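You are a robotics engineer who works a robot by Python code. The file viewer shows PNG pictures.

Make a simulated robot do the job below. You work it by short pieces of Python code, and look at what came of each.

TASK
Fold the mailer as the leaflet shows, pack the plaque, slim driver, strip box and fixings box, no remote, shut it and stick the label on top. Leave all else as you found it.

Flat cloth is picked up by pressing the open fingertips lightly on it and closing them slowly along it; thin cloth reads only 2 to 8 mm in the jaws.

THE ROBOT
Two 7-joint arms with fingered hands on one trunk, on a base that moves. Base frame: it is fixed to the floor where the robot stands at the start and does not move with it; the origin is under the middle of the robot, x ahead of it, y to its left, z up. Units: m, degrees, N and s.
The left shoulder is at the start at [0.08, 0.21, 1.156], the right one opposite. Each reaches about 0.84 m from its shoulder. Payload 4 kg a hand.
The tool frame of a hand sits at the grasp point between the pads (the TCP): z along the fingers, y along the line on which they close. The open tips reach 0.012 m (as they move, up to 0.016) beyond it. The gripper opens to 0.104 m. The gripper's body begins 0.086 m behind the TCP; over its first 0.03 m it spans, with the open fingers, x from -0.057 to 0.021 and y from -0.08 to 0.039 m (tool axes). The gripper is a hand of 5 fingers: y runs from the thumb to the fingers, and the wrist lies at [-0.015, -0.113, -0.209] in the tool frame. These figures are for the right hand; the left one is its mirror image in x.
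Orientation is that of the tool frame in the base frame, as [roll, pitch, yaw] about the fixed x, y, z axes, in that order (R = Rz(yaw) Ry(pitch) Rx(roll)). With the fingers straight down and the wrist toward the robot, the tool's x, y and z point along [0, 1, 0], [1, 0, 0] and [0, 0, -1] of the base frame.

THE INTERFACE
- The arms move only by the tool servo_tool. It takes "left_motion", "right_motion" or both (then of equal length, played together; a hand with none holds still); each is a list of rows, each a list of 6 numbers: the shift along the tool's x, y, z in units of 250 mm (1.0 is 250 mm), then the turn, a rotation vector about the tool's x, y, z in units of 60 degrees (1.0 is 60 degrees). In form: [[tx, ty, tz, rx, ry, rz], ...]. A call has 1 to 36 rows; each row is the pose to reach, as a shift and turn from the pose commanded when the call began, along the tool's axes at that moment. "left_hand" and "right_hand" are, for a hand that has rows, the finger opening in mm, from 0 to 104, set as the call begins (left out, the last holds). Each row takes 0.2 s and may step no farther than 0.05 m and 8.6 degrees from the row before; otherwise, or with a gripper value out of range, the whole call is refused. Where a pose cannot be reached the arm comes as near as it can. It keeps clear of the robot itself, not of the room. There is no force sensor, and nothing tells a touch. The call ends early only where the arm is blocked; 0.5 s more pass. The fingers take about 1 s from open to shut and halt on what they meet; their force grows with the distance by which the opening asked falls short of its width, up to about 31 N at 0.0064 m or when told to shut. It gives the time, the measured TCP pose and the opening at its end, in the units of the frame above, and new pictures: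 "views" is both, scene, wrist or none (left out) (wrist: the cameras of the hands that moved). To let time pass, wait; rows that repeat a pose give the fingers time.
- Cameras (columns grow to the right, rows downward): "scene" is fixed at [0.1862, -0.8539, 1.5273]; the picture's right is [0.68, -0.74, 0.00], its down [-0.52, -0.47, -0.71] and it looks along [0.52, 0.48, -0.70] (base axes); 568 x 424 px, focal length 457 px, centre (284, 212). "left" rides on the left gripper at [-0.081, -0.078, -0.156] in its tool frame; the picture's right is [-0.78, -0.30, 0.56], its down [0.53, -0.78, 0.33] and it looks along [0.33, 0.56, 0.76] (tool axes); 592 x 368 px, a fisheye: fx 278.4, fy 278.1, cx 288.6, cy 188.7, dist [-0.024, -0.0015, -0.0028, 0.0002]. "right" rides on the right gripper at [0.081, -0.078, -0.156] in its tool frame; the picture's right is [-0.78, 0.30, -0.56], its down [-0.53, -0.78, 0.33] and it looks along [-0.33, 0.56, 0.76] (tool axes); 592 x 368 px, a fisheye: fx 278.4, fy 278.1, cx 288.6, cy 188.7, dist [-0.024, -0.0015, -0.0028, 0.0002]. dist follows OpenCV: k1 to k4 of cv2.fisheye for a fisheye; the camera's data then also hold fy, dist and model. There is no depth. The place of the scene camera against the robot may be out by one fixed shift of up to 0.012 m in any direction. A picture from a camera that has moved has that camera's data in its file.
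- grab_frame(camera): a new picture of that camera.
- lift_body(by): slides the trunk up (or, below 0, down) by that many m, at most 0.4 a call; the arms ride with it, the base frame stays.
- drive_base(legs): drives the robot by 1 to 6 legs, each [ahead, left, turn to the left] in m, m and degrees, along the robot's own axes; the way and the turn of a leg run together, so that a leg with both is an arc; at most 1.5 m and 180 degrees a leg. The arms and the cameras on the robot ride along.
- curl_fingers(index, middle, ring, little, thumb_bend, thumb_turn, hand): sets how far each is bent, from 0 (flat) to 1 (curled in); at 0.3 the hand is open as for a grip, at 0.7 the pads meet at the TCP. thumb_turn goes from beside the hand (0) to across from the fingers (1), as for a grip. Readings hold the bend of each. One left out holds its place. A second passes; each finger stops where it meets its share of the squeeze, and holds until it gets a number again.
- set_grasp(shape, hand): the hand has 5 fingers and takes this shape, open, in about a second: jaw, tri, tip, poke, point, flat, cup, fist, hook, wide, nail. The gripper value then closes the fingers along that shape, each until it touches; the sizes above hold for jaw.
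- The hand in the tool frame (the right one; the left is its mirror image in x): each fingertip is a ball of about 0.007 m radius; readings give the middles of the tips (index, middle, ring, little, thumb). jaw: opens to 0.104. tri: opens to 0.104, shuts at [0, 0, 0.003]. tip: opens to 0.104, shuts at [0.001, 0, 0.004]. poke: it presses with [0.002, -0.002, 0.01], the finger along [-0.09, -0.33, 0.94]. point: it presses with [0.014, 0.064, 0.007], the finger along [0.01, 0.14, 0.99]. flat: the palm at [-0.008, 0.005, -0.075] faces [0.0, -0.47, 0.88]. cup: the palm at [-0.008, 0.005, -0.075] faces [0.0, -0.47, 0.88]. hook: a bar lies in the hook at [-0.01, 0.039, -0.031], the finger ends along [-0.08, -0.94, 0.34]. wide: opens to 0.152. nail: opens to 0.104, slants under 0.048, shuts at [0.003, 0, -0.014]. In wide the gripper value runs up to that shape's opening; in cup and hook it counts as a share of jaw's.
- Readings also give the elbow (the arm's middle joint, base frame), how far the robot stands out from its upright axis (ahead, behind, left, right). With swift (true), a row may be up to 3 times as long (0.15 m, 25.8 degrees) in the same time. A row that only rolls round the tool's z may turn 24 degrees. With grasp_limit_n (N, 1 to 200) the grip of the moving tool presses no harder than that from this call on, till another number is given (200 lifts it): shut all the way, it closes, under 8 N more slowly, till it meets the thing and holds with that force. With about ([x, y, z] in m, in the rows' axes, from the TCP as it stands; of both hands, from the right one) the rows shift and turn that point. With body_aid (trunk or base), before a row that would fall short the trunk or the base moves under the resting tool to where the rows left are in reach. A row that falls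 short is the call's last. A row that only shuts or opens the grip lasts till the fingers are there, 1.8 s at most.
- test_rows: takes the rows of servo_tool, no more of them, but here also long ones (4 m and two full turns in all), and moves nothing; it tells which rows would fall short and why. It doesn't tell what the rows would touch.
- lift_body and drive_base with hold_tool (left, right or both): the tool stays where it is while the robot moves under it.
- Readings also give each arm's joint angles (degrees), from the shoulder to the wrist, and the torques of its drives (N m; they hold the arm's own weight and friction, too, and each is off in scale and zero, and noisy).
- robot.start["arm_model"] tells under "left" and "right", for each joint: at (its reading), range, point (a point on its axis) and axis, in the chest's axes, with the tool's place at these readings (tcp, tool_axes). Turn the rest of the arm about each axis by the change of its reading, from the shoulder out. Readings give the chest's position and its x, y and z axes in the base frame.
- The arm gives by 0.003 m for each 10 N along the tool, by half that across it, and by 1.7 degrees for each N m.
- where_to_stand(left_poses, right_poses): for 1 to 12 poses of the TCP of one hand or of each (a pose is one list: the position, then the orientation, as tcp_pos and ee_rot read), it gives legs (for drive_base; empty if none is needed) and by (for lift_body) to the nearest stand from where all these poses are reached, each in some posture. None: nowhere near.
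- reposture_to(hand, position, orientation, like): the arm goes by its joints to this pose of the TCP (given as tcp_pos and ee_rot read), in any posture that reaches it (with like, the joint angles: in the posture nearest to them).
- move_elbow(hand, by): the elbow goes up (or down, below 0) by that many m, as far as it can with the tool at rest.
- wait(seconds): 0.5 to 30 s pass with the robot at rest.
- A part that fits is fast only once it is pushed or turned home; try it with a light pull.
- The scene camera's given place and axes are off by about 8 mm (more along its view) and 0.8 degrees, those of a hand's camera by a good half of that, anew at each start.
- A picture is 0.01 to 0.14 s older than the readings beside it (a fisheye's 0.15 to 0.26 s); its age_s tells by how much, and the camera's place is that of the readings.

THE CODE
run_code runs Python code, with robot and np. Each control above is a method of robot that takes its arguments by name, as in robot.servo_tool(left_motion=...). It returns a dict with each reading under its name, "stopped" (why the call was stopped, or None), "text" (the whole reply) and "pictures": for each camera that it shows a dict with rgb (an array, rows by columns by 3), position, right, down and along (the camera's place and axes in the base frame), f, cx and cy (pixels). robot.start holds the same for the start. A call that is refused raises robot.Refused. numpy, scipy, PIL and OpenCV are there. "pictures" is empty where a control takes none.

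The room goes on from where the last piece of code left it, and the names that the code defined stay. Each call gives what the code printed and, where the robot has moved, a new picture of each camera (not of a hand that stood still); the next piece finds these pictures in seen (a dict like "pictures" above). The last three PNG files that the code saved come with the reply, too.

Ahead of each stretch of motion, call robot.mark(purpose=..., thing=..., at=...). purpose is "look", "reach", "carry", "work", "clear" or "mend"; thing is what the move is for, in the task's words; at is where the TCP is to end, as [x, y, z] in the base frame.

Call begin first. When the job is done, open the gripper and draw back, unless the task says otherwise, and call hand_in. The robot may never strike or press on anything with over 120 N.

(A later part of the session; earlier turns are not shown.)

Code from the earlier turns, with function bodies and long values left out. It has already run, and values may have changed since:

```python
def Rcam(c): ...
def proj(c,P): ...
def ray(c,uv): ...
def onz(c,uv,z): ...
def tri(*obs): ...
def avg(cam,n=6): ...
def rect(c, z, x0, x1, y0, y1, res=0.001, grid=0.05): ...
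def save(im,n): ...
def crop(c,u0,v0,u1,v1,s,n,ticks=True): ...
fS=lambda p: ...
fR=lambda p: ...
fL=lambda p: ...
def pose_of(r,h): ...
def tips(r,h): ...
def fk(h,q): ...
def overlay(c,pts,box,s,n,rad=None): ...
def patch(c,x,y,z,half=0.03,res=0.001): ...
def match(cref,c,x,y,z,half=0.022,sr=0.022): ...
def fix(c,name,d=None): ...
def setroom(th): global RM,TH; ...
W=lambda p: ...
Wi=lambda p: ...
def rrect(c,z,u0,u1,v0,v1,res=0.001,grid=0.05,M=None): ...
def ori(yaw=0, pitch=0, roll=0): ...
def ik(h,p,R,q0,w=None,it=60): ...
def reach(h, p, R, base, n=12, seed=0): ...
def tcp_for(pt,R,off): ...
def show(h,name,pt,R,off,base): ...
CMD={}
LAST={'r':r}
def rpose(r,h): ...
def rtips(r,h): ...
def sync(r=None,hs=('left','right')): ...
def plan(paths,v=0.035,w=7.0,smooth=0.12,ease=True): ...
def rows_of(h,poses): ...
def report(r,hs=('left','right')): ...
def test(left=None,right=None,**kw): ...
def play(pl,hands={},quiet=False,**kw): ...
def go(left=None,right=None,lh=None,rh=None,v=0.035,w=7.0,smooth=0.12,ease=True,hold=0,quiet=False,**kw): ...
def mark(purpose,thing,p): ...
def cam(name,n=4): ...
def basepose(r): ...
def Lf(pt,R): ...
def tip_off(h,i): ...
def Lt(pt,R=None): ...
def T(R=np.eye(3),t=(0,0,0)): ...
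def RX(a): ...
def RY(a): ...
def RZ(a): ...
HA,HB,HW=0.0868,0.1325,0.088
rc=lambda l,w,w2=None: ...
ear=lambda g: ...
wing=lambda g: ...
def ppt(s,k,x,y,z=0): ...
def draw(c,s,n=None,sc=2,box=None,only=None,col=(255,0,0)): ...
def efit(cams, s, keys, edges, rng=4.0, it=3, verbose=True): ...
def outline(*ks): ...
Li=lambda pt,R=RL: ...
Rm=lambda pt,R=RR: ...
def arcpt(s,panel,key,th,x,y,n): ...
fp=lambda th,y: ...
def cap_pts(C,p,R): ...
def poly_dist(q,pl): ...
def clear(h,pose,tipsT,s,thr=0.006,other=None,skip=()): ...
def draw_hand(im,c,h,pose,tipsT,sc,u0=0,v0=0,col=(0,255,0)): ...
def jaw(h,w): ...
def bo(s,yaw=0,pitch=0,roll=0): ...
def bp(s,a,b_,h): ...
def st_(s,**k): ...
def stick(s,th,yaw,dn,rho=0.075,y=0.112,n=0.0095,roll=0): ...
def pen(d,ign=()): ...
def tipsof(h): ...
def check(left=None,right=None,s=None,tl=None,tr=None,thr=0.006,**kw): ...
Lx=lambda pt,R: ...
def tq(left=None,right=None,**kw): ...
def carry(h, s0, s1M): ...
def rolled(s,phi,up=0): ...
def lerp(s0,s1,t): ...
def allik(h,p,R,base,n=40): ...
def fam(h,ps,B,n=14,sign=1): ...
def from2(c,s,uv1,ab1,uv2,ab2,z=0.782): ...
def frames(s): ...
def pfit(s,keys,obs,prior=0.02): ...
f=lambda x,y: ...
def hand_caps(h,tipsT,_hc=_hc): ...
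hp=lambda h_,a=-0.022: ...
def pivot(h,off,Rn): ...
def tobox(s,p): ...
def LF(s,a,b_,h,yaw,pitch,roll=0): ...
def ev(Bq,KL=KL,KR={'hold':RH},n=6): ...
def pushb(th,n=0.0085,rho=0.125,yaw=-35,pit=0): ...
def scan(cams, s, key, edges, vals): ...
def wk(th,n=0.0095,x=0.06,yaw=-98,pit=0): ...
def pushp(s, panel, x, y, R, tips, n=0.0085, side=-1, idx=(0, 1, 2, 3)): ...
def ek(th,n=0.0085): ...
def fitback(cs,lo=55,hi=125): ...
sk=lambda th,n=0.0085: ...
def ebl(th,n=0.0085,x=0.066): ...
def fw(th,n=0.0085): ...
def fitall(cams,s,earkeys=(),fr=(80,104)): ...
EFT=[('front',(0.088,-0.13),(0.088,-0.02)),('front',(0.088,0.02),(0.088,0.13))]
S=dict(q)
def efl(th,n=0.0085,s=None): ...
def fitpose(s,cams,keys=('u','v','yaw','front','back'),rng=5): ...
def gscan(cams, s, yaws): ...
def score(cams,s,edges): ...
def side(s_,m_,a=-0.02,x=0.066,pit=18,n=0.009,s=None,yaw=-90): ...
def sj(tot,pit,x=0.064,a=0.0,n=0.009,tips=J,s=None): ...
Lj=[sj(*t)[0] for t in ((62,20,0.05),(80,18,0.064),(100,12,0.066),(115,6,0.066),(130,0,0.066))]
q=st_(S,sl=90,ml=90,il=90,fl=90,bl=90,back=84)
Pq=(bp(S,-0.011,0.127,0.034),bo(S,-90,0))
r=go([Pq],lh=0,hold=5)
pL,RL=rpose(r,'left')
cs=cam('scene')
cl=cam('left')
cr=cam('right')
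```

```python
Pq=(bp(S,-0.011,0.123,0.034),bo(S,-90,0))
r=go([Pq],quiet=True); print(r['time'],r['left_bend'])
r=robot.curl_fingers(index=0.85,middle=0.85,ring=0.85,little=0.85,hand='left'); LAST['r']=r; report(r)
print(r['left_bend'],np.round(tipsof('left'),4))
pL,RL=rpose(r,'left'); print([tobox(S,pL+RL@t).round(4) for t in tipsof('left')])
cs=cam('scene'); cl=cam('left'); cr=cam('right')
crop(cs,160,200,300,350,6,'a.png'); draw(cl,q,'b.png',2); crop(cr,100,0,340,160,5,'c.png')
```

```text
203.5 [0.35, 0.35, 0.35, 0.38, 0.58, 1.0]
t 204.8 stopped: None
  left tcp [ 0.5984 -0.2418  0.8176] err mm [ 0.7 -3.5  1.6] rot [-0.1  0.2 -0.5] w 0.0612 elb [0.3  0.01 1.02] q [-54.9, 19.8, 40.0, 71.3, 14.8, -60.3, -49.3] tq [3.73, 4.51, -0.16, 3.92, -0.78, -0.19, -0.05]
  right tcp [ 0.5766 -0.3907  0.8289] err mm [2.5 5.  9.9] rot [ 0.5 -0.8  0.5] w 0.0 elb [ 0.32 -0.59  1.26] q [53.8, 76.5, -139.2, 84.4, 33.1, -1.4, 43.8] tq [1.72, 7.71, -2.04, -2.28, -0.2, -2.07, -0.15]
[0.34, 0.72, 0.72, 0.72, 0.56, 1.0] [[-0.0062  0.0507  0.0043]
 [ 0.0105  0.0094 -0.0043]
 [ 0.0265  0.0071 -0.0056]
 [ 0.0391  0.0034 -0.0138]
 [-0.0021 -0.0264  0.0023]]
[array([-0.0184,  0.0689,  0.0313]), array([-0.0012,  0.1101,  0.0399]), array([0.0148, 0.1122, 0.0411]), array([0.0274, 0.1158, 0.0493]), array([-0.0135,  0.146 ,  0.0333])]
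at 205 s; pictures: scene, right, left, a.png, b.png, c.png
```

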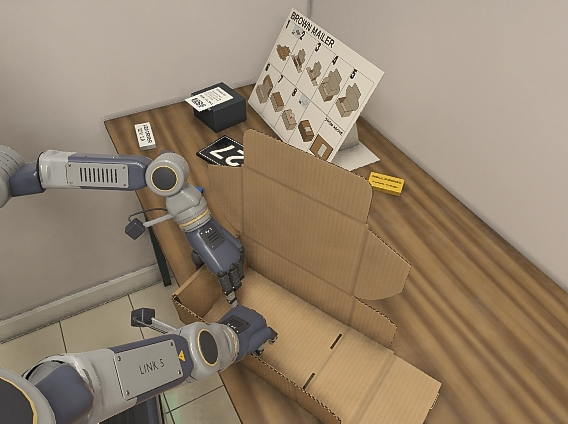

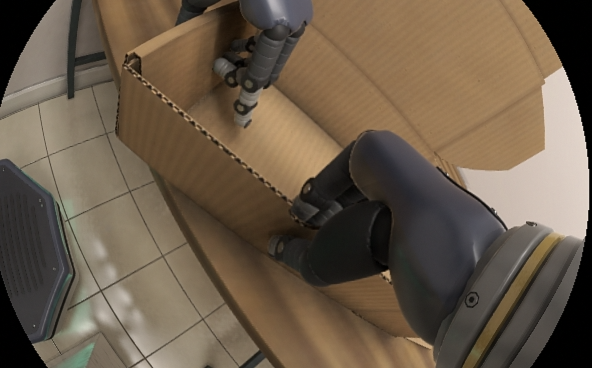

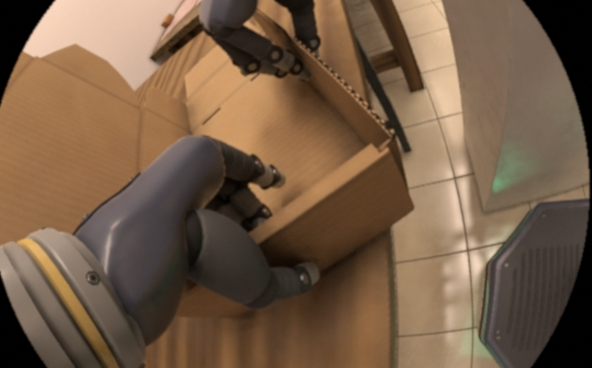

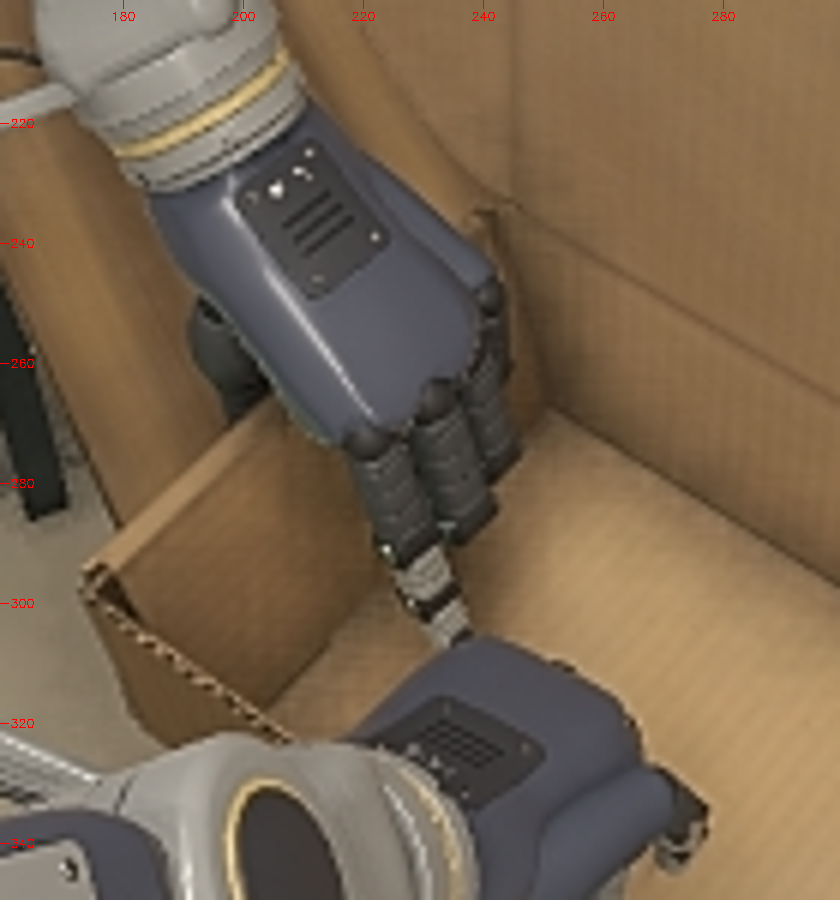

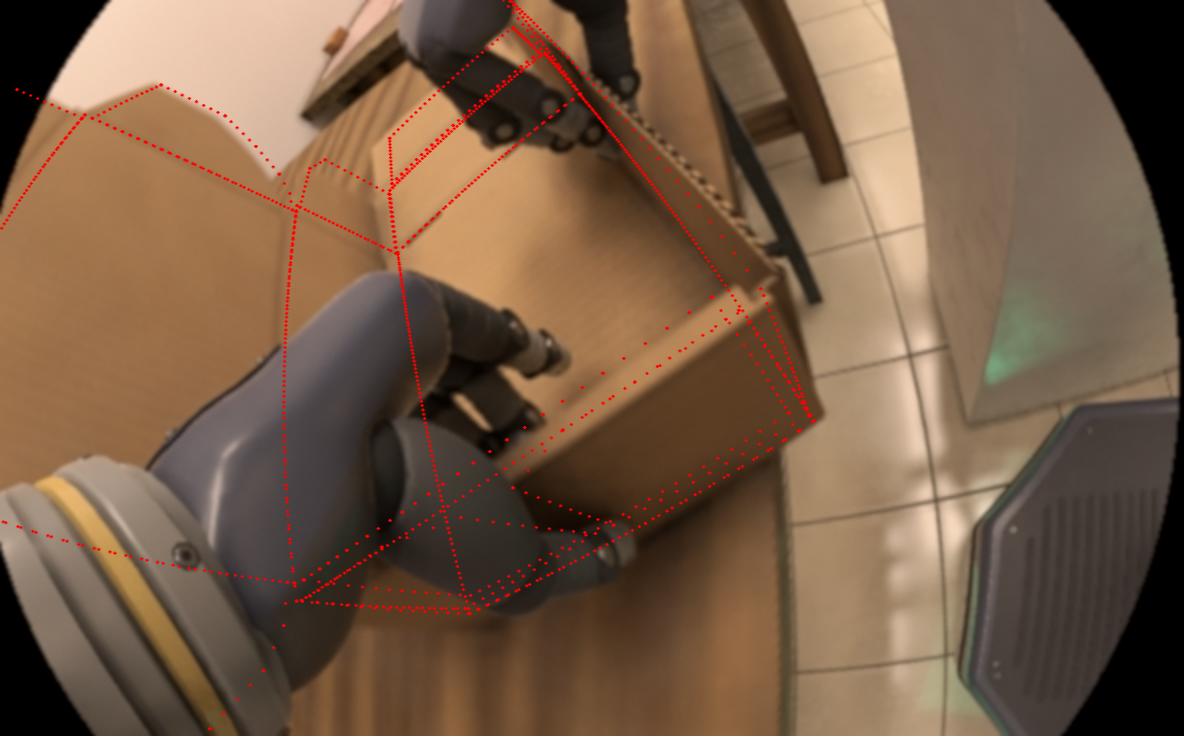

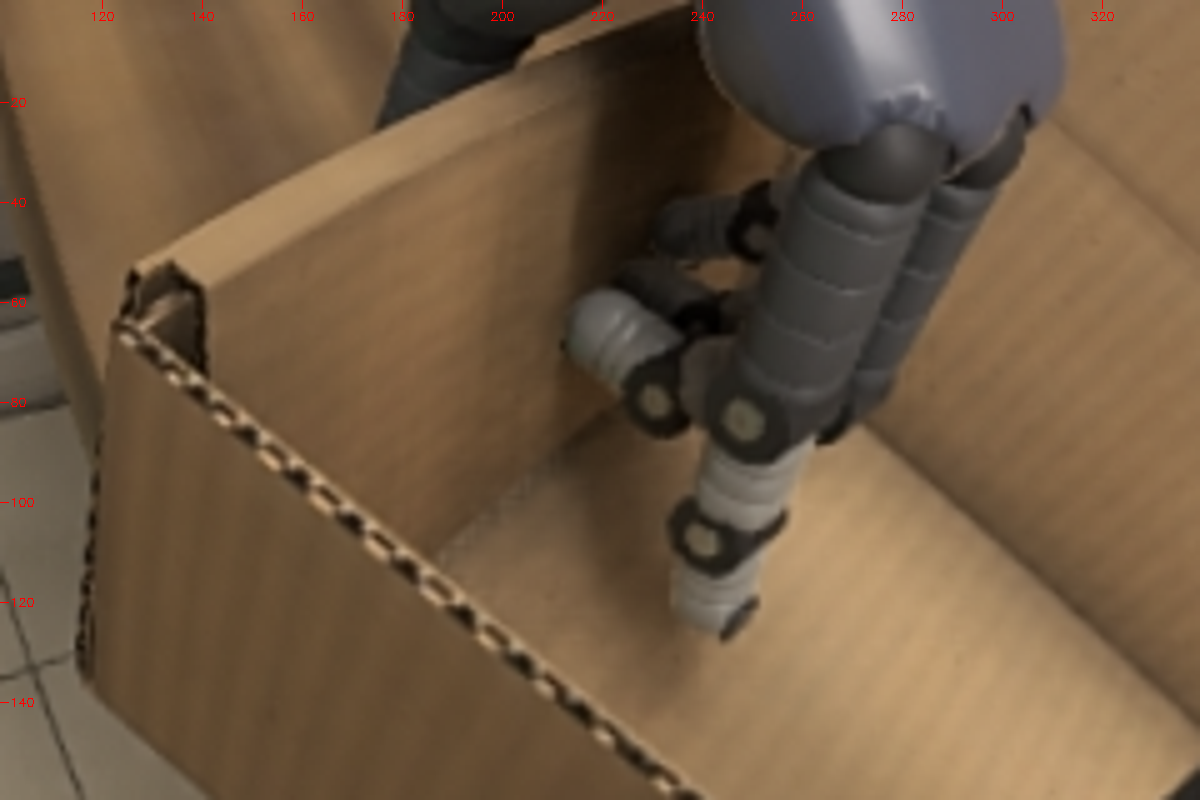

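```python
crop(cs,160,110,460,424,3,'a.png')
q0=st_(S,sl=90,ml=90,il=80,fl=90,bl=90,back=85,roll=0)
draw(cs,q0,'b.png',3,box=(160,110,460,424)); draw(cr,q0,'c.png',2)
```

```text
at 205 s; pictures: a.png, b.png, c.png
```

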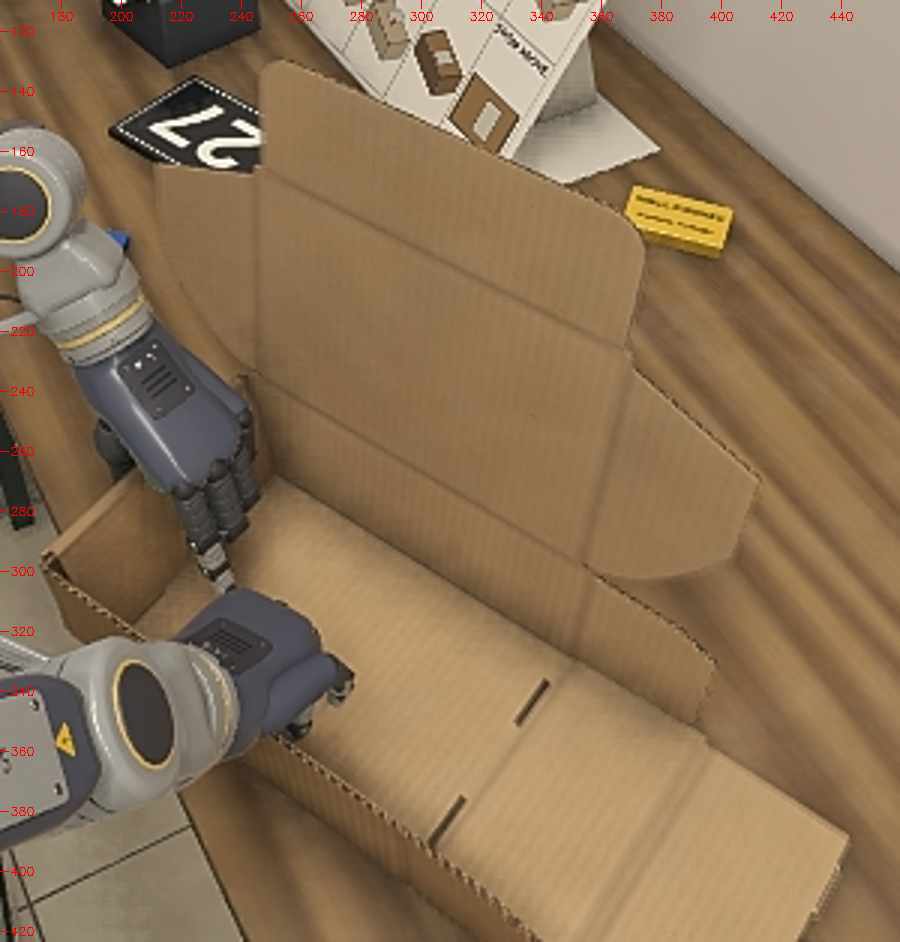

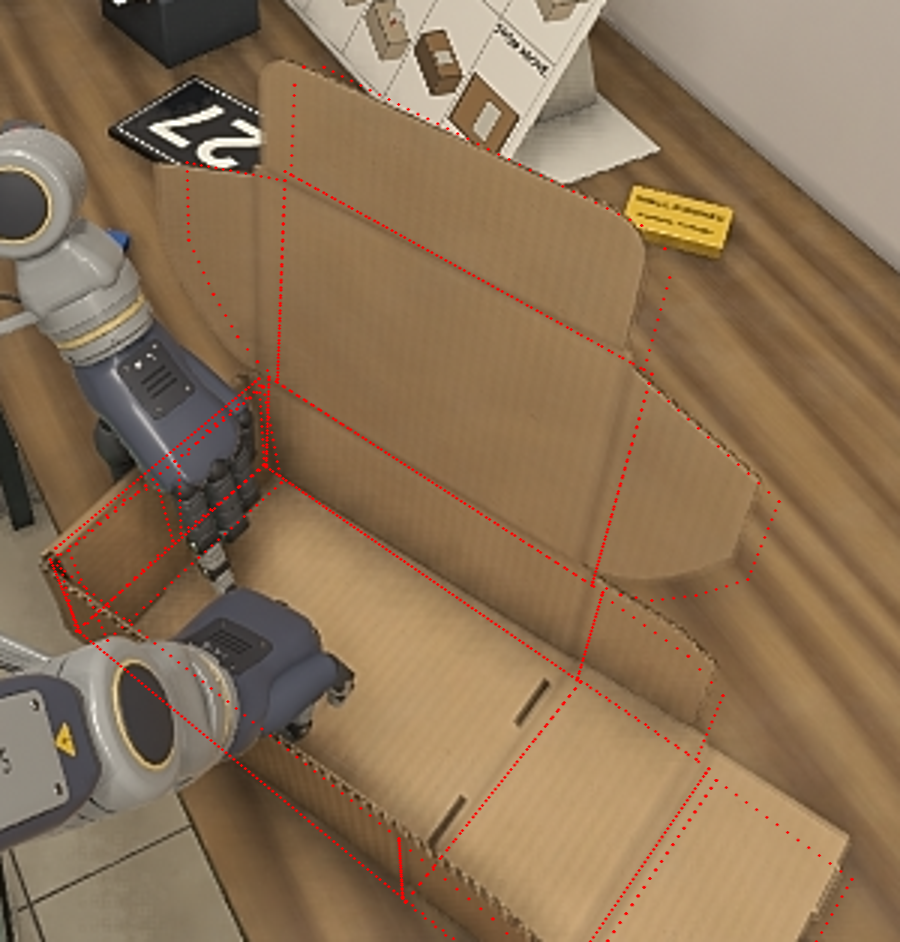

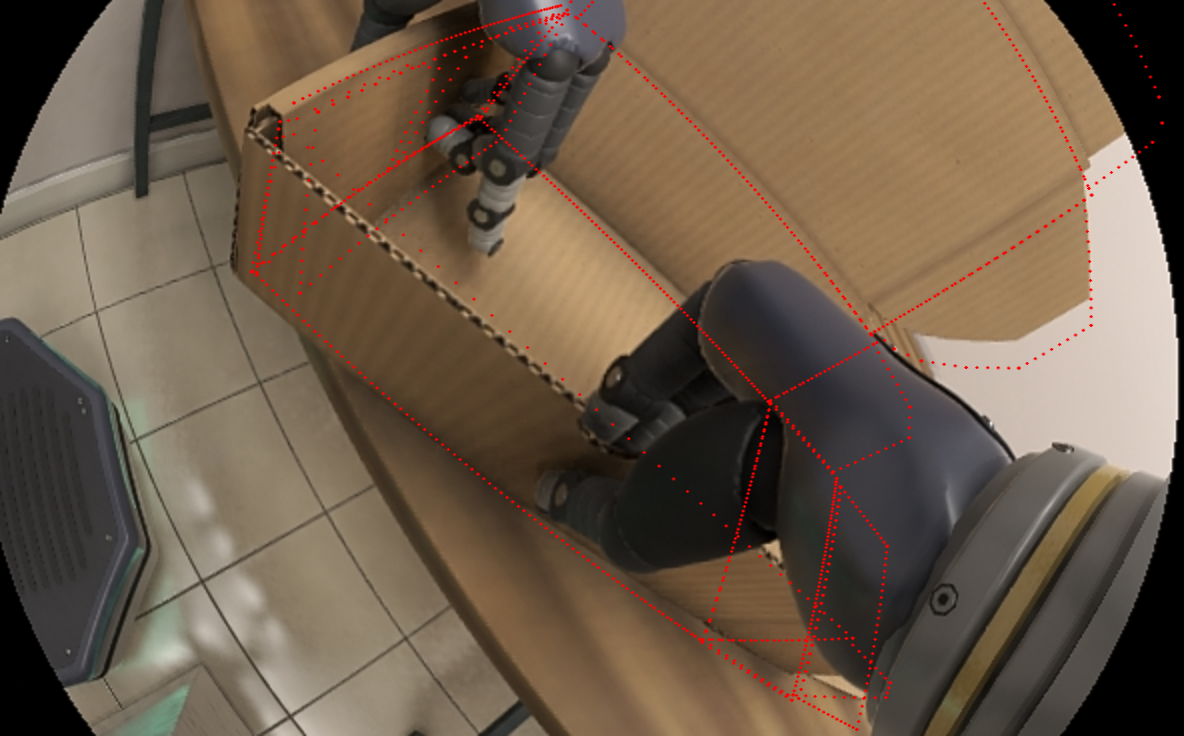

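```python
obs=[(cs,'wr',(0.08,0.136),(412.5,269)),(cs,'wl',(0.08,-0.136),(211.5,164.5)),(cs,'ir',(0.087,0.081),(442,388)),(cs,'br',(0.0835,0.068),(397.5,330)),(cs,'front',(0.088,-0.13),(174.5,297)),
     (cr,'front',(0.088,-0.13),(124,65)),(cr,'front',(0,-0.13),(118,136)),(cl,'floor',(-0.0868,0.1325),(412,207)),(cs,'floor',(0.0868,-0.1325),(351,330))]
q=pfit(q0,['u','v','z','yaw','tilt','roll','front','back'],obs)
q=efit([cs,cr,cl],q,['u','v','z','yaw','tilt','roll','front','back'],outline('tuck')+outline('wr')[2:]+outline('br')+EFT+[('back',(0,-0.13),(0,0.1)),('ir',(0,0.084),(0.087,0.081)),('front',(0,-0.13),(0,0.0)),('sl',(0,0.0875),(0,0.02))],rng=3,it=3)
q['il']=scan([cs,cr],q,'il',[('il',(0.085,-0.03),(0.085,0.06))],np.arange(60,92,0.5))
draw(cs,q,'b.png',3,box=(160,110,460,424)); draw(cr,q,'c.png',2); draw(cl,q,'a.png',2)
for h in ('left','right'):
    p,R=rpose(LAST['r'],h); print(h,tobox(q,p).round(4),[tobox(q,p+R@t).round(4) for t in tipsof(h)])
print([bp(q,a,b_,0).round(4) for a in (-HA,HA) for b_ in (HB,-HB)])
```

```text
{'u': 0.6533, 'v': -0.34, 'z': 0.7823, 'yaw': 25.587, 'tilt': -0.5722, 'roll': 0.1619, 'front': 81.6806, 'back': 87.0103} res [0.9 0.8 0.7 1.4 3.4 0.9 3.2 1.3 1.2]
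{'u': 0.6522, 'v': -0.3424, 'z': 0.7861, 'yaw': 25.2153, 'tilt': 1.4249, 'roll': -0.4488, 'front': 85.29, 'back': 84.8515} n 540 med 0.53
il [(73.0, 15.3), (72.5, 14.66), (70.5, 14.43), (73.5, 14.41)] median 7.81
left [-0.0051  0.1137  0.0336] [array([-0.0146,  0.0635,  0.0292]), array([0.0049, 0.1036, 0.0375]), array([0.0211, 0.1049, 0.0384]), array([0.0341, 0.1077, 0.0462]), array([-0.0056,  0.1402,  0.0315])]
right [-0.0879 -0.0119  0.046 ] [array([-0.086 , -0.0051,  0.0424]), array([-0.0849, -0.0236,  0.0427]), array([-0.0868, -0.0395,  0.0468]), array([-0.0456, -0.0493,  0.0588]), array([-0.097 , -0.0119,  0.0428])]
[array([ 0.5173, -0.2595,  0.7818]), array([ 0.6301, -0.4992,  0.7839]), array([ 0.6743, -0.1855,  0.7862]), array([ 0.7872, -0.4253,  0.7882])]
at 205 s; pictures: b.png, c.png, a.png
```

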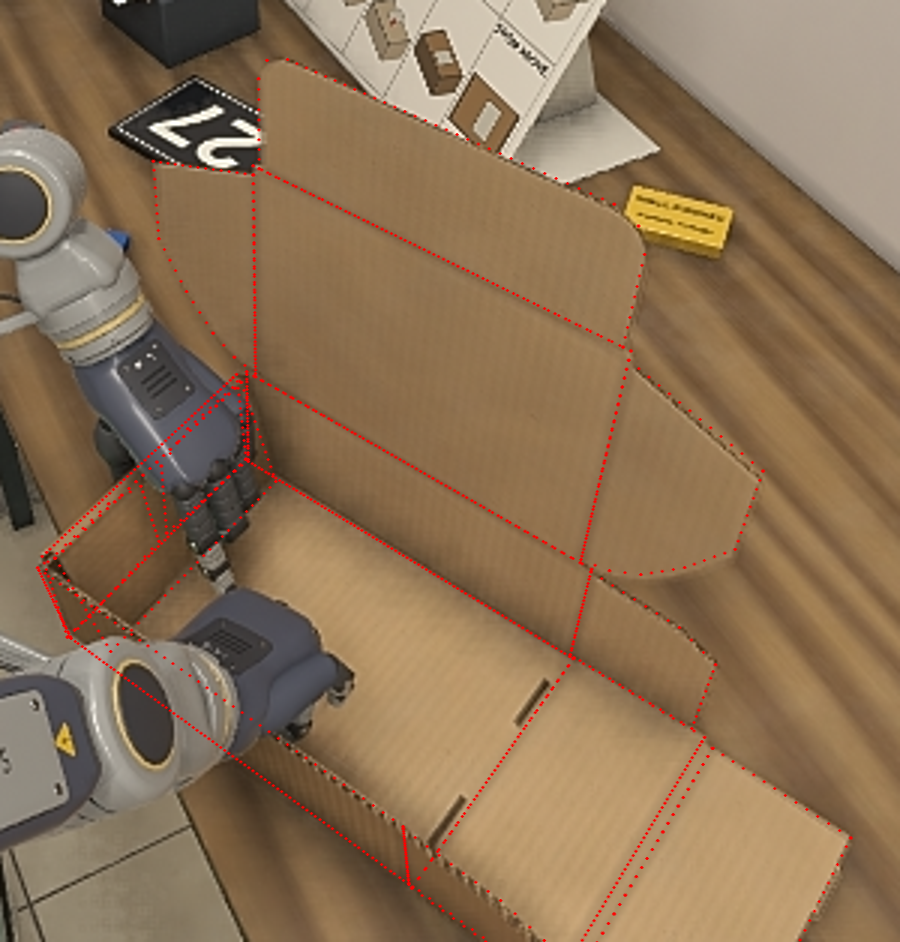

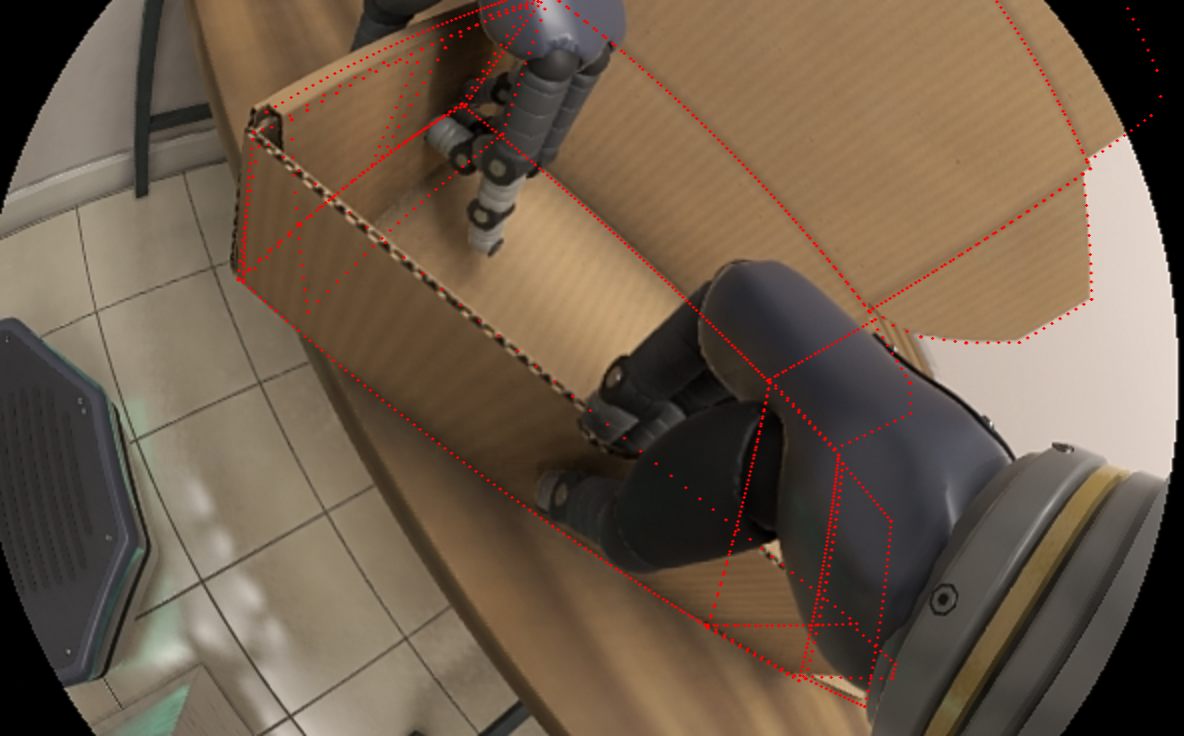

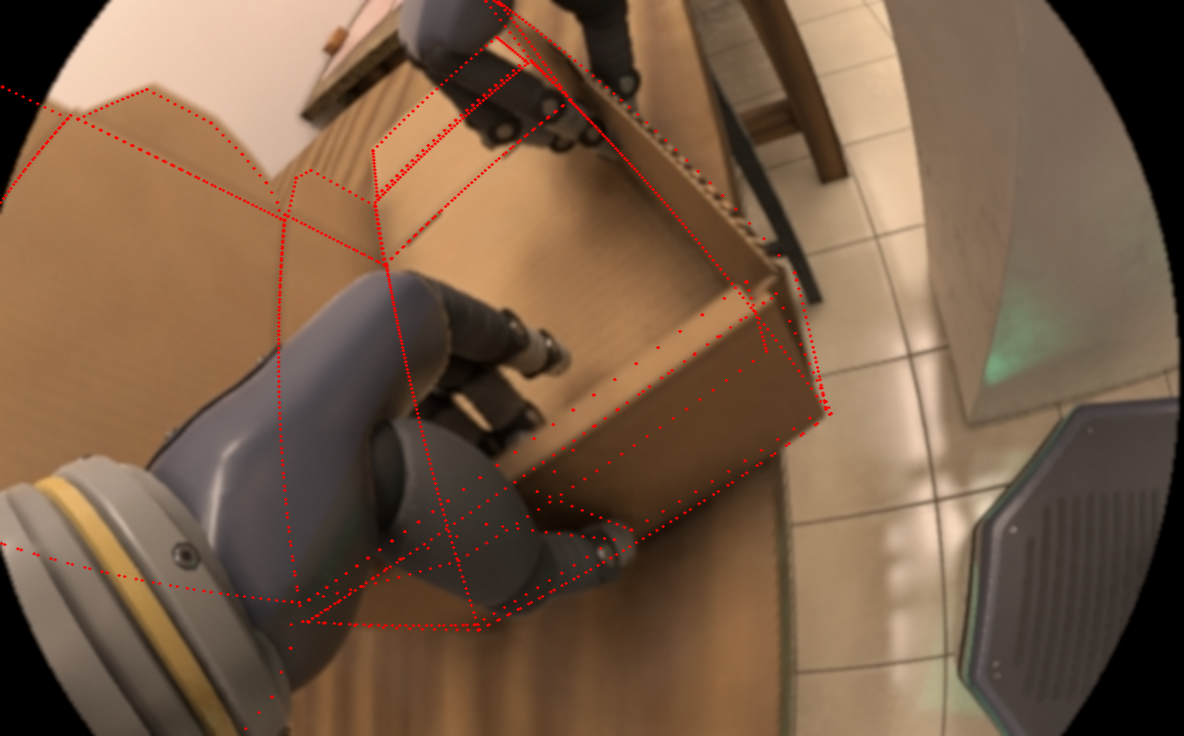

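```python
r=robot.curl_fingers(index=0.55,middle=0.55,ring=0.55,little=0.55,hand='left'); LAST['r']=r; report(r)
print(r['left_bend'],np.round(tipsof('left'),4))
cs=cam('scene'); cl=cam('left'); cr=cam('right')
EBX=outline('tuck')+outline('wr')[2:]+outline('br')+EFT+[('back',(0,-0.13),(0,0.1)),('ir',(0,0.084),(0.087,0.081)),('front',(0,-0.13),(0,0.0)),('sl',(0,0.0875),(0,0.02))]
q1=st_(q,z=0.782,tilt=0,roll=0)
best=max([(score([cs],st_(q1,yaw=y,u=q1['u']+du,v=q1['v']+dv,back=bk),EBX),y,du,dv,bk) for y in np.arange(22,26.1,1) for du in (-0.002,0,0.002) for dv in (-0.005,-0.002,0.001) for bk in (83,85,87)]); print(best)
q1=st_(q1,yaw=best[1],u=q1['u']+best[2],v=q1['v']+best[3],back=best[4])
q1=efit([cs,cr,cl],q1,['u','v','yaw','front','back'],EBX,rng=3,it=3)
draw(cs,q1,'b.png',3,box=(160,110,460,424)); draw(cr,q1,'c.png',2)
for h in ('left','right'):
    p,R=rpose(LAST['r'],h); print(h,tobox(q1,p).round(4),[tobox(q1,p+R@t).round(4) for t in tipsof(h)])
```

```text
t 206.7 stopped: None
  left tcp [ 0.5994 -0.2378  0.8167] err mm [1.7 0.6 0.7] rot [-0.   0.1 -0.1] w 0.057 elb [0.3  0.01 1.02] q [-54.9, 19.5, 40.1, 71.6, 14.7, -60.1, -48.9] tq [0.56, 6.66, -1.27, 3.81, 0.43, 0.33, -0.03]
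  right tcp [ 0.5764 -0.3899  0.8291] err mm [ 2.3  5.8 10.1] rot [ 0.5 -0.8  0.5] w 0.0 elb [ 0.33 -0.59  1.26] q [53.8, 76.3, -139.2, 84.3, 33.0, -1.4, 43.7] tq [2.63, 8.35, -2.4, -2.14, -0.13, -2.16, -0.12]
[0.42, 0.55, 0.55, 0.55, 0.52, 0.98] [[-0.0075  0.0405  0.0075]
 [ 0.0096  0.0312 -0.0019]
 [ 0.0252  0.0286 -0.0035]
 [ 0.0396  0.0272 -0.0104]
 [-0.0034 -0.0315  0.0025]]
(np.float64(6.131124081021731), np.float64(26.0), 0.002, 0.001, 85)
{'u': 0.6537, 'v': -0.3388, 'yaw': 26.2154, 'front': 83.3632, 'back': 86.1004} n 480 med 0.66
left [-0.0041  0.1146  0.0347] [array([-0.0146,  0.0748,  0.0272]), array([0.0032, 0.0828, 0.0366]), array([0.0189, 0.0843, 0.0382]), array([0.0334, 0.0846, 0.045 ]), array([-0.0052,  0.1463,  0.0322])]
right [-0.092  -0.0117  0.0471] [array([-0.0898, -0.0049,  0.0435]), array([-0.0898, -0.0229,  0.044 ]), array([-0.0892, -0.0388,  0.0475]), array([-0.0507, -0.0496,  0.0613]), array([-0.1005, -0.0108,  0.0435])]
at 207 s; pictures: scene, left, b.png, c.png
```

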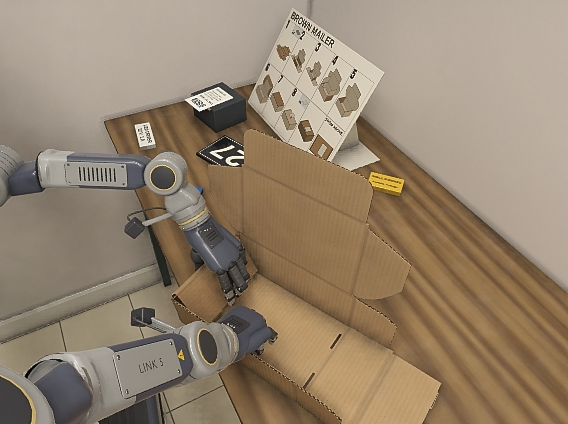

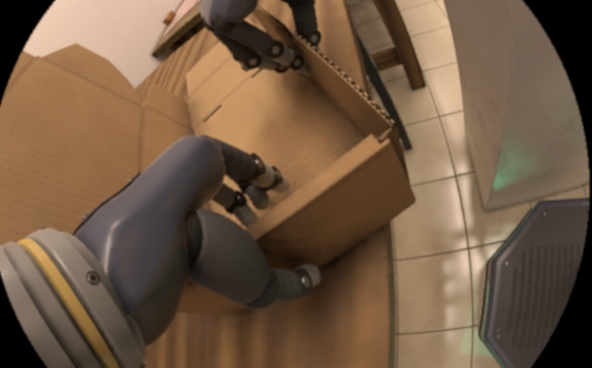

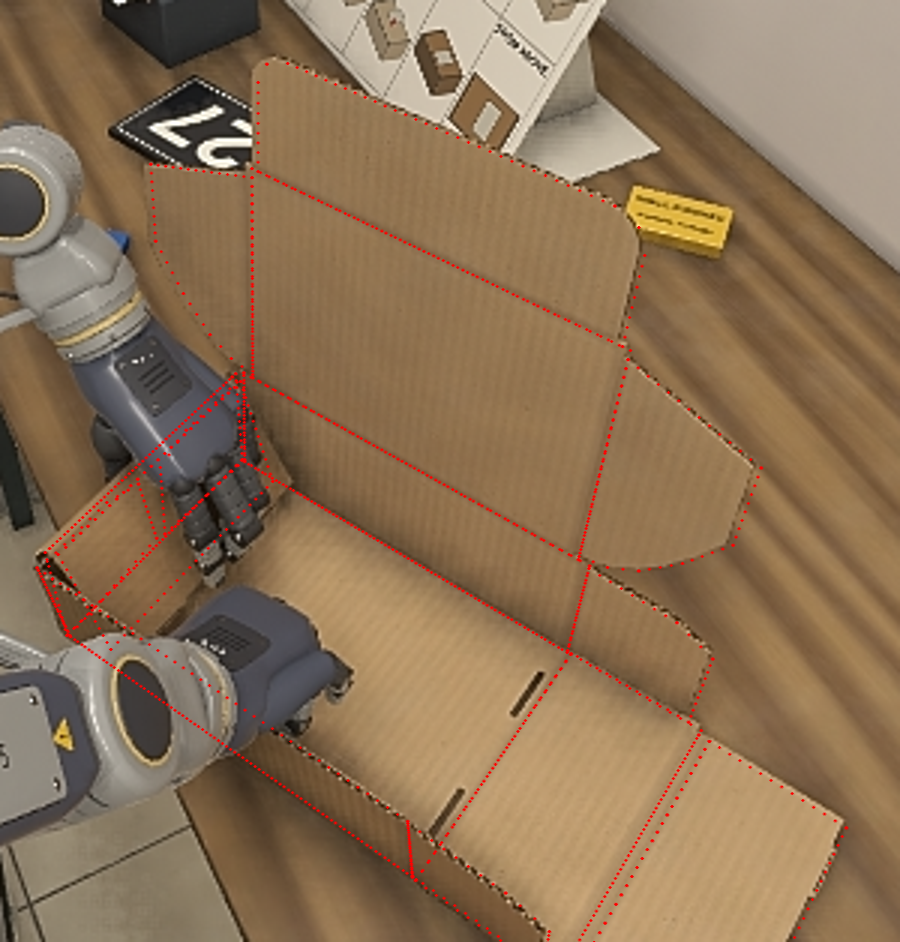

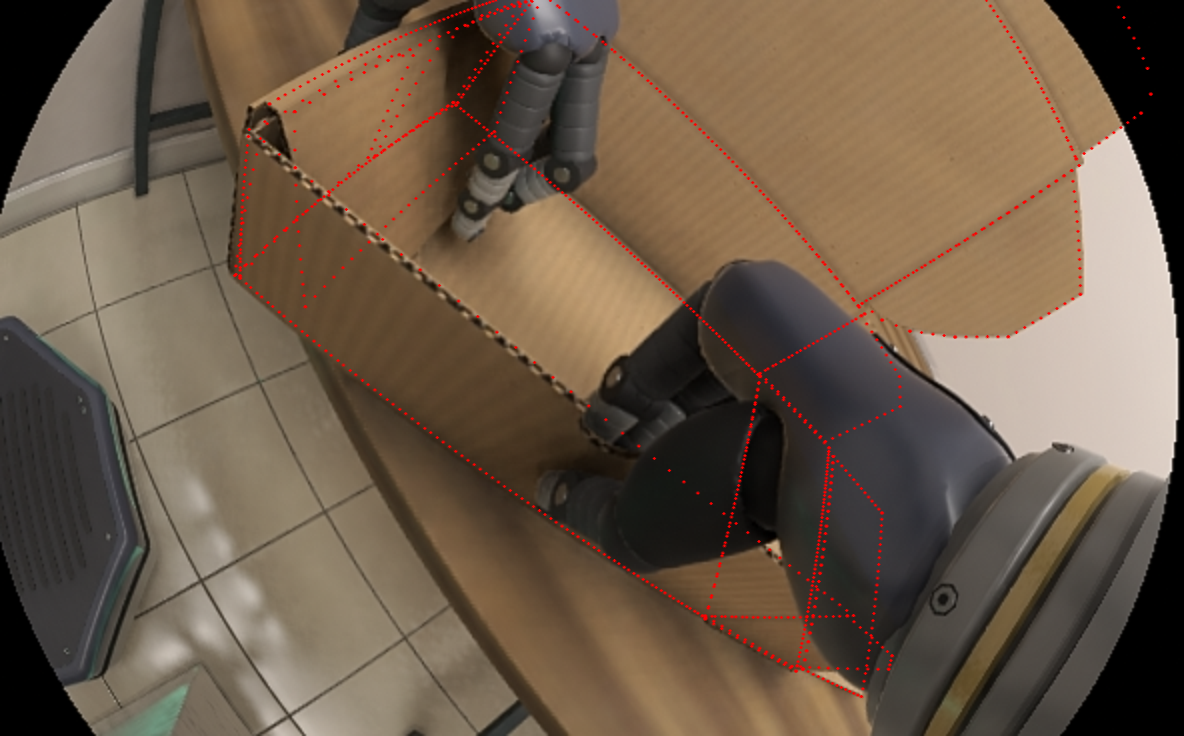

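```python
S.update({k:q1[k] for k in ('u','v','yaw','front','back')}); S.update(sl=90,ml=90,il=70,fl=90,bl=90)
Pq=(bp(S,-0.006,0.1225,0.0195),bo(S,-90,0))
print(clear('left',Pq,tipsof('left'),S,0.006))
mark('work','mailer left inner panel',Pq[0])
r=go([Pq],v=0.008)
r=robot.curl_fingers(index=0.9,middle=0.9,ring=0.9,little=0.9,thumb_bend=0.64,hand='left'); LAST['r']=r; report(r)
print(r['left_bend'],np.round(tipsof('left'),4))
cs=cam('scene'); cl=cam('left'); cr=cam('right')
q1=efit([cs,cr,cl],S,['u','v','yaw','front','back'],EBX,rng=4,it=3)
for h in ('left','right'):
    p,R=rpose(LAST['r'],h); print(h,tobox(q1,p).round(4),[tobox(q1,p+R@t).round(4) for t in tipsof(h)])
crop(cs,160,200,300,350,6,'a.png'); draw(cr,st_(q1,il=90),'b.png',2); crop(cr,100,0,340,160,5,'c.png')
```

```text
{'t0-floor': 5, 'thumb-sl': 4, 'palm-ml': 5, 'thumb-ml': 5, 'palm-il': 5, 't0-il': 5, 't1-il': -1, 't2-il': -3, 't3-il': -2}
t 208.0 stopped: None
  left tcp [ 0.5957 -0.2313  0.801 ] err mm [ 1.4  0.2 -0.5] rot [ 0.1  0.  -0. ] w 0.0397 elb [0.29 0.02 1.02] q [-56.9, 17.0, 40.5, 71.5, 13.7, -55.7, -44.0] tq [0.96, 5.85, -0.97, 4.12, 0.04, 0.38, -0.07]
  right tcp [ 0.5764 -0.3899  0.8291] err mm [ 2.3  5.7 10.1] rot [ 0.5 -0.8  0.5] w 0.0 elb [ 0.32 -0.6   1.26] q [53.8, 76.3, -139.2, 84.3, 33.0, -1.4, 43.7] tq [2.65, 8.26, -2.18, -2.11, -0.11, -2.14, -0.13]
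t 209.3 stopped: None
  left tcp [ 0.5955 -0.2326  0.8027] err mm [ 1.3 -1.1  1.2] rot [ 0.5  0.3 -0.8] w 0.0059 elb [0.3  0.02 1.02] q [-56.5, 17.6, 40.3, 71.1, 13.5, -56.6, -44.7] tq [2.59, 5.35, -0.53, 3.92, -0.12, 0.39, 0.12]
  right tcp [ 0.5758 -0.3915  0.8278] err mm [1.7 4.2 8.8] rot [ 0.5 -0.8  0.4] w 0.0 elb [ 0.32 -0.6   1.25] q [53.9, 76.3, -139.2, 84.4, 33.0, -1.5, 43.7] tq [2.02, 8.75, -1.13, -1.78, -0.1, -1.75, -0.1]
[0.74, 0.77, 0.75, 0.75, 0.63, 1.0] [[-0.0081 -0.0005 -0.0029]
 [ 0.0106  0.0004 -0.014 ]
 [ 0.0275 -0.0001 -0.0122]
 [ 0.0377 -0.0021 -0.0168]
 [-0.0028 -0.0181  0.0042]]
{'u': 0.6559, 'v': -0.3375, 'yaw': 26.7913, 'front': 80.6782, 'back': 87.1564} n 391 med 0.53
left [-0.0067  0.1208  0.0207] [array([-0.0148,  0.1215,  0.0236]), array([0.0039, 0.12  , 0.0347]), array([0.0208, 0.1201, 0.0329]), array([0.0311, 0.1218, 0.0375]), array([-0.009 ,  0.139 ,  0.0167])]
right [-0.0959 -0.0122  0.0458] [array([-0.0937, -0.0054,  0.0422]), array([-0.0938, -0.0234,  0.0427]), array([-0.0939, -0.0386,  0.0456]), array([-0.055 , -0.0506,  0.06  ]), array([-0.1044, -0.0112,  0.0422])]
at 209 s; pictures: scene, left, a.png, b.png, c.png
```

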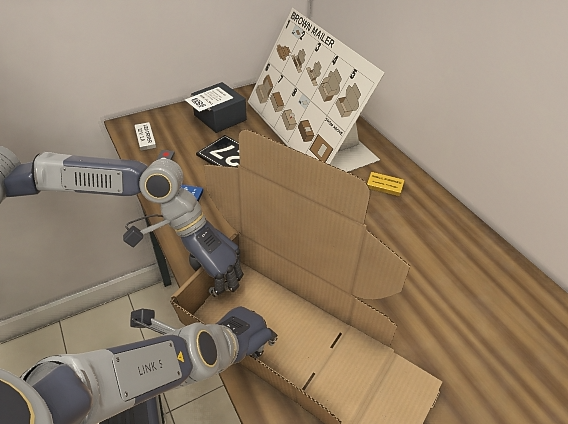

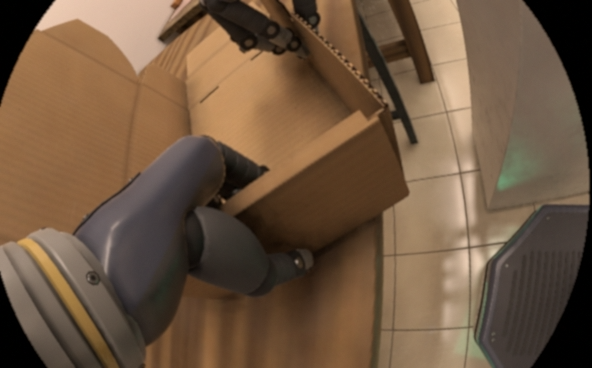

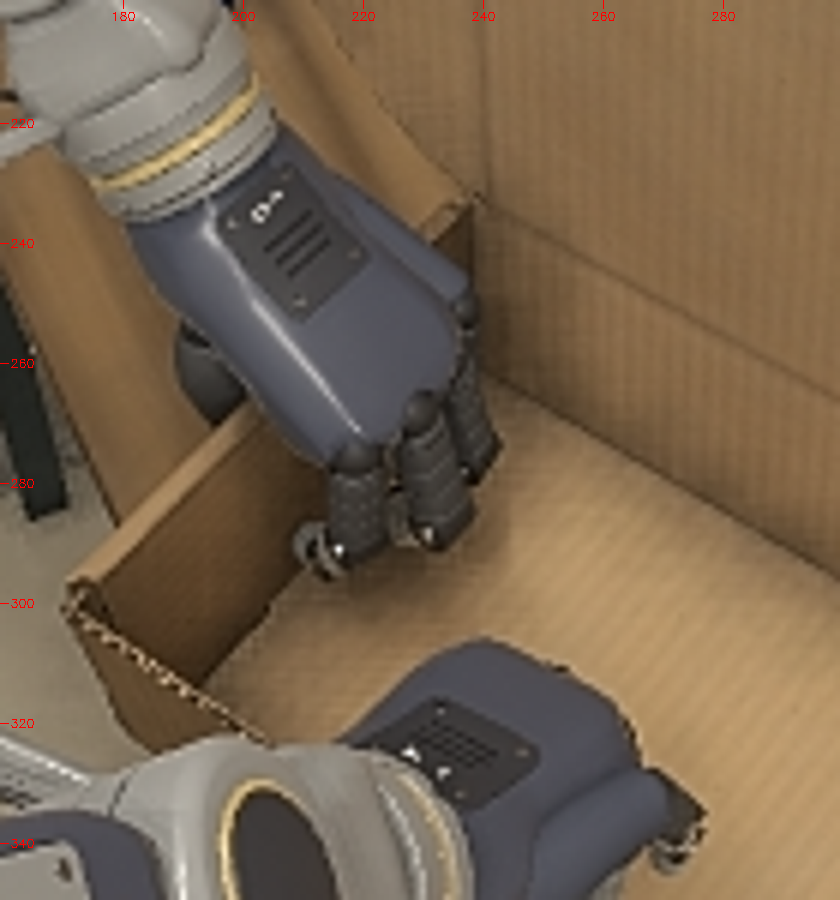

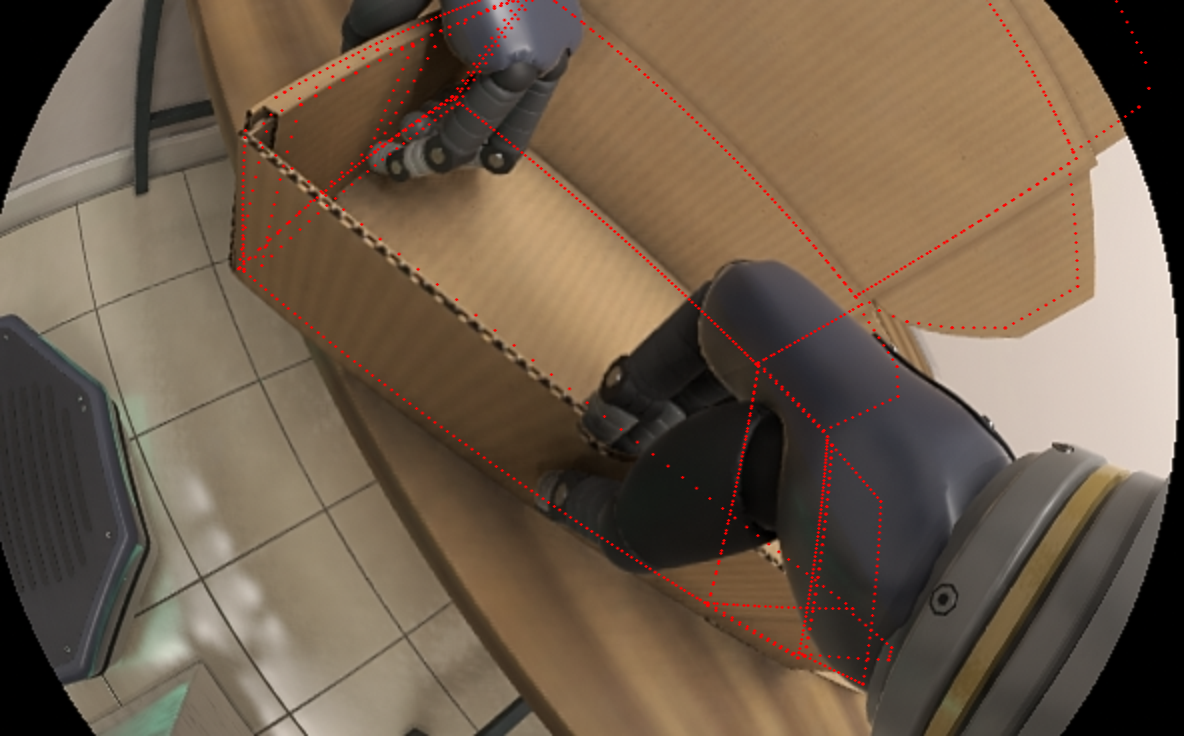

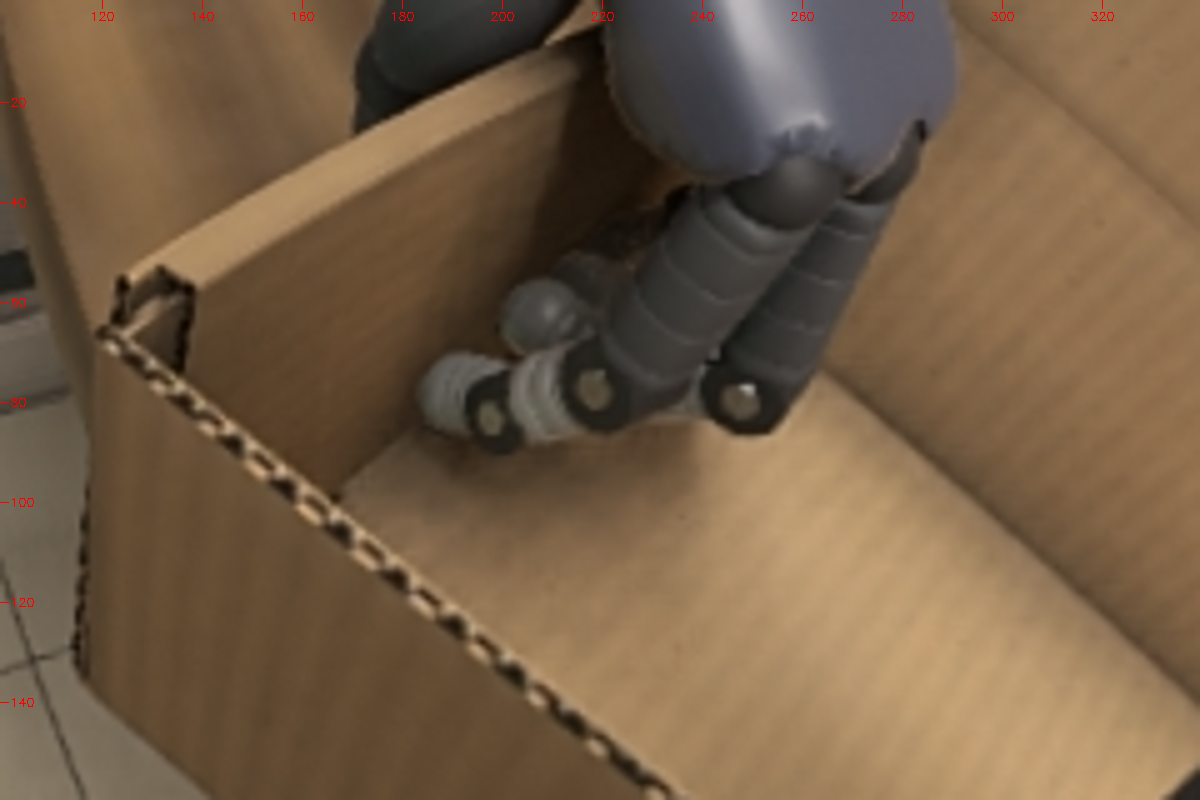

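```python
p,R=CMD['left']
Lo=[(p,R),(p+np.array([0,0,0.012]),R)]
pr,Rr_=rpose(LAST['r'],'right'); pc,Rc=CMD['right']
Ro=[(np.r_[pr[:2],pc[2]+0.003],Rc)]*2
mark('clear','mailer left side wall',Lo[-1][0])
pl={'left':[(p,R),(p,R),(p+np.array([0,0,0.006]),R),(p+np.array([0,0,0.018]),R)],'right':[lerp(CMD['right'],Ro[0],t) for t in (0.25,0.5,0.75,1)]}
r=play(pl,{'left':70})
print(r['left_bend'],np.round(tipsof('left'),4))
cs=cam('scene'); cl=cam('left'); cr=cam('right')
best=max([(score([cs],st_(S,yaw=y,u=S['u']+du,v=S['v']+dv,back=bk),EBX),y,du,dv,bk) for y in np.arange(23,28.1,1) for du in (-0.002,0,0.002) for dv in (-0.005,-0.002,0.001) for bk in (83,85,87,89)]); print(best)
q1=st_(S,yaw=best[1],u=S['u']+best[2],v=S['v']+best[3],back=best[4],il=90,front=87)
q1=efit([cs,cr,cl],q1,['u','v','yaw','front','back'],EBX,rng=4,it=3)
crop(cs,160,200,300,350,6,'a.png'); draw(cr,q1,'b.png',2); crop(cr,100,0,340,160,5,'c.png')
```

```text
Traceback (most recent call last):
  File "code139", line 7, in <module>
    pl={'left':[(p,R),(p,R),(p+np.array([0,0,0.006]),R),(p+np.array([0,0,0.018]),R)],'right':[lerp(CMD['right'],Ro[0],t) for t in (0.25,0.5,0.75,1)]}
                                                                                              ~~~~^^^^^^^^^^^^^^^^^^^^^^
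  File "code57", line 6, in lerp
    def lerp(s0,s1,t): return st_(s0,**{k:s0[k]+(s1[k]-s0[k])*t for k in ('u','v','yaw')})
                                          ~~^^^
TypeError: tuple indices must be integers or slices, not str
at 209 s; pictures: none, as the robot has not moved
```

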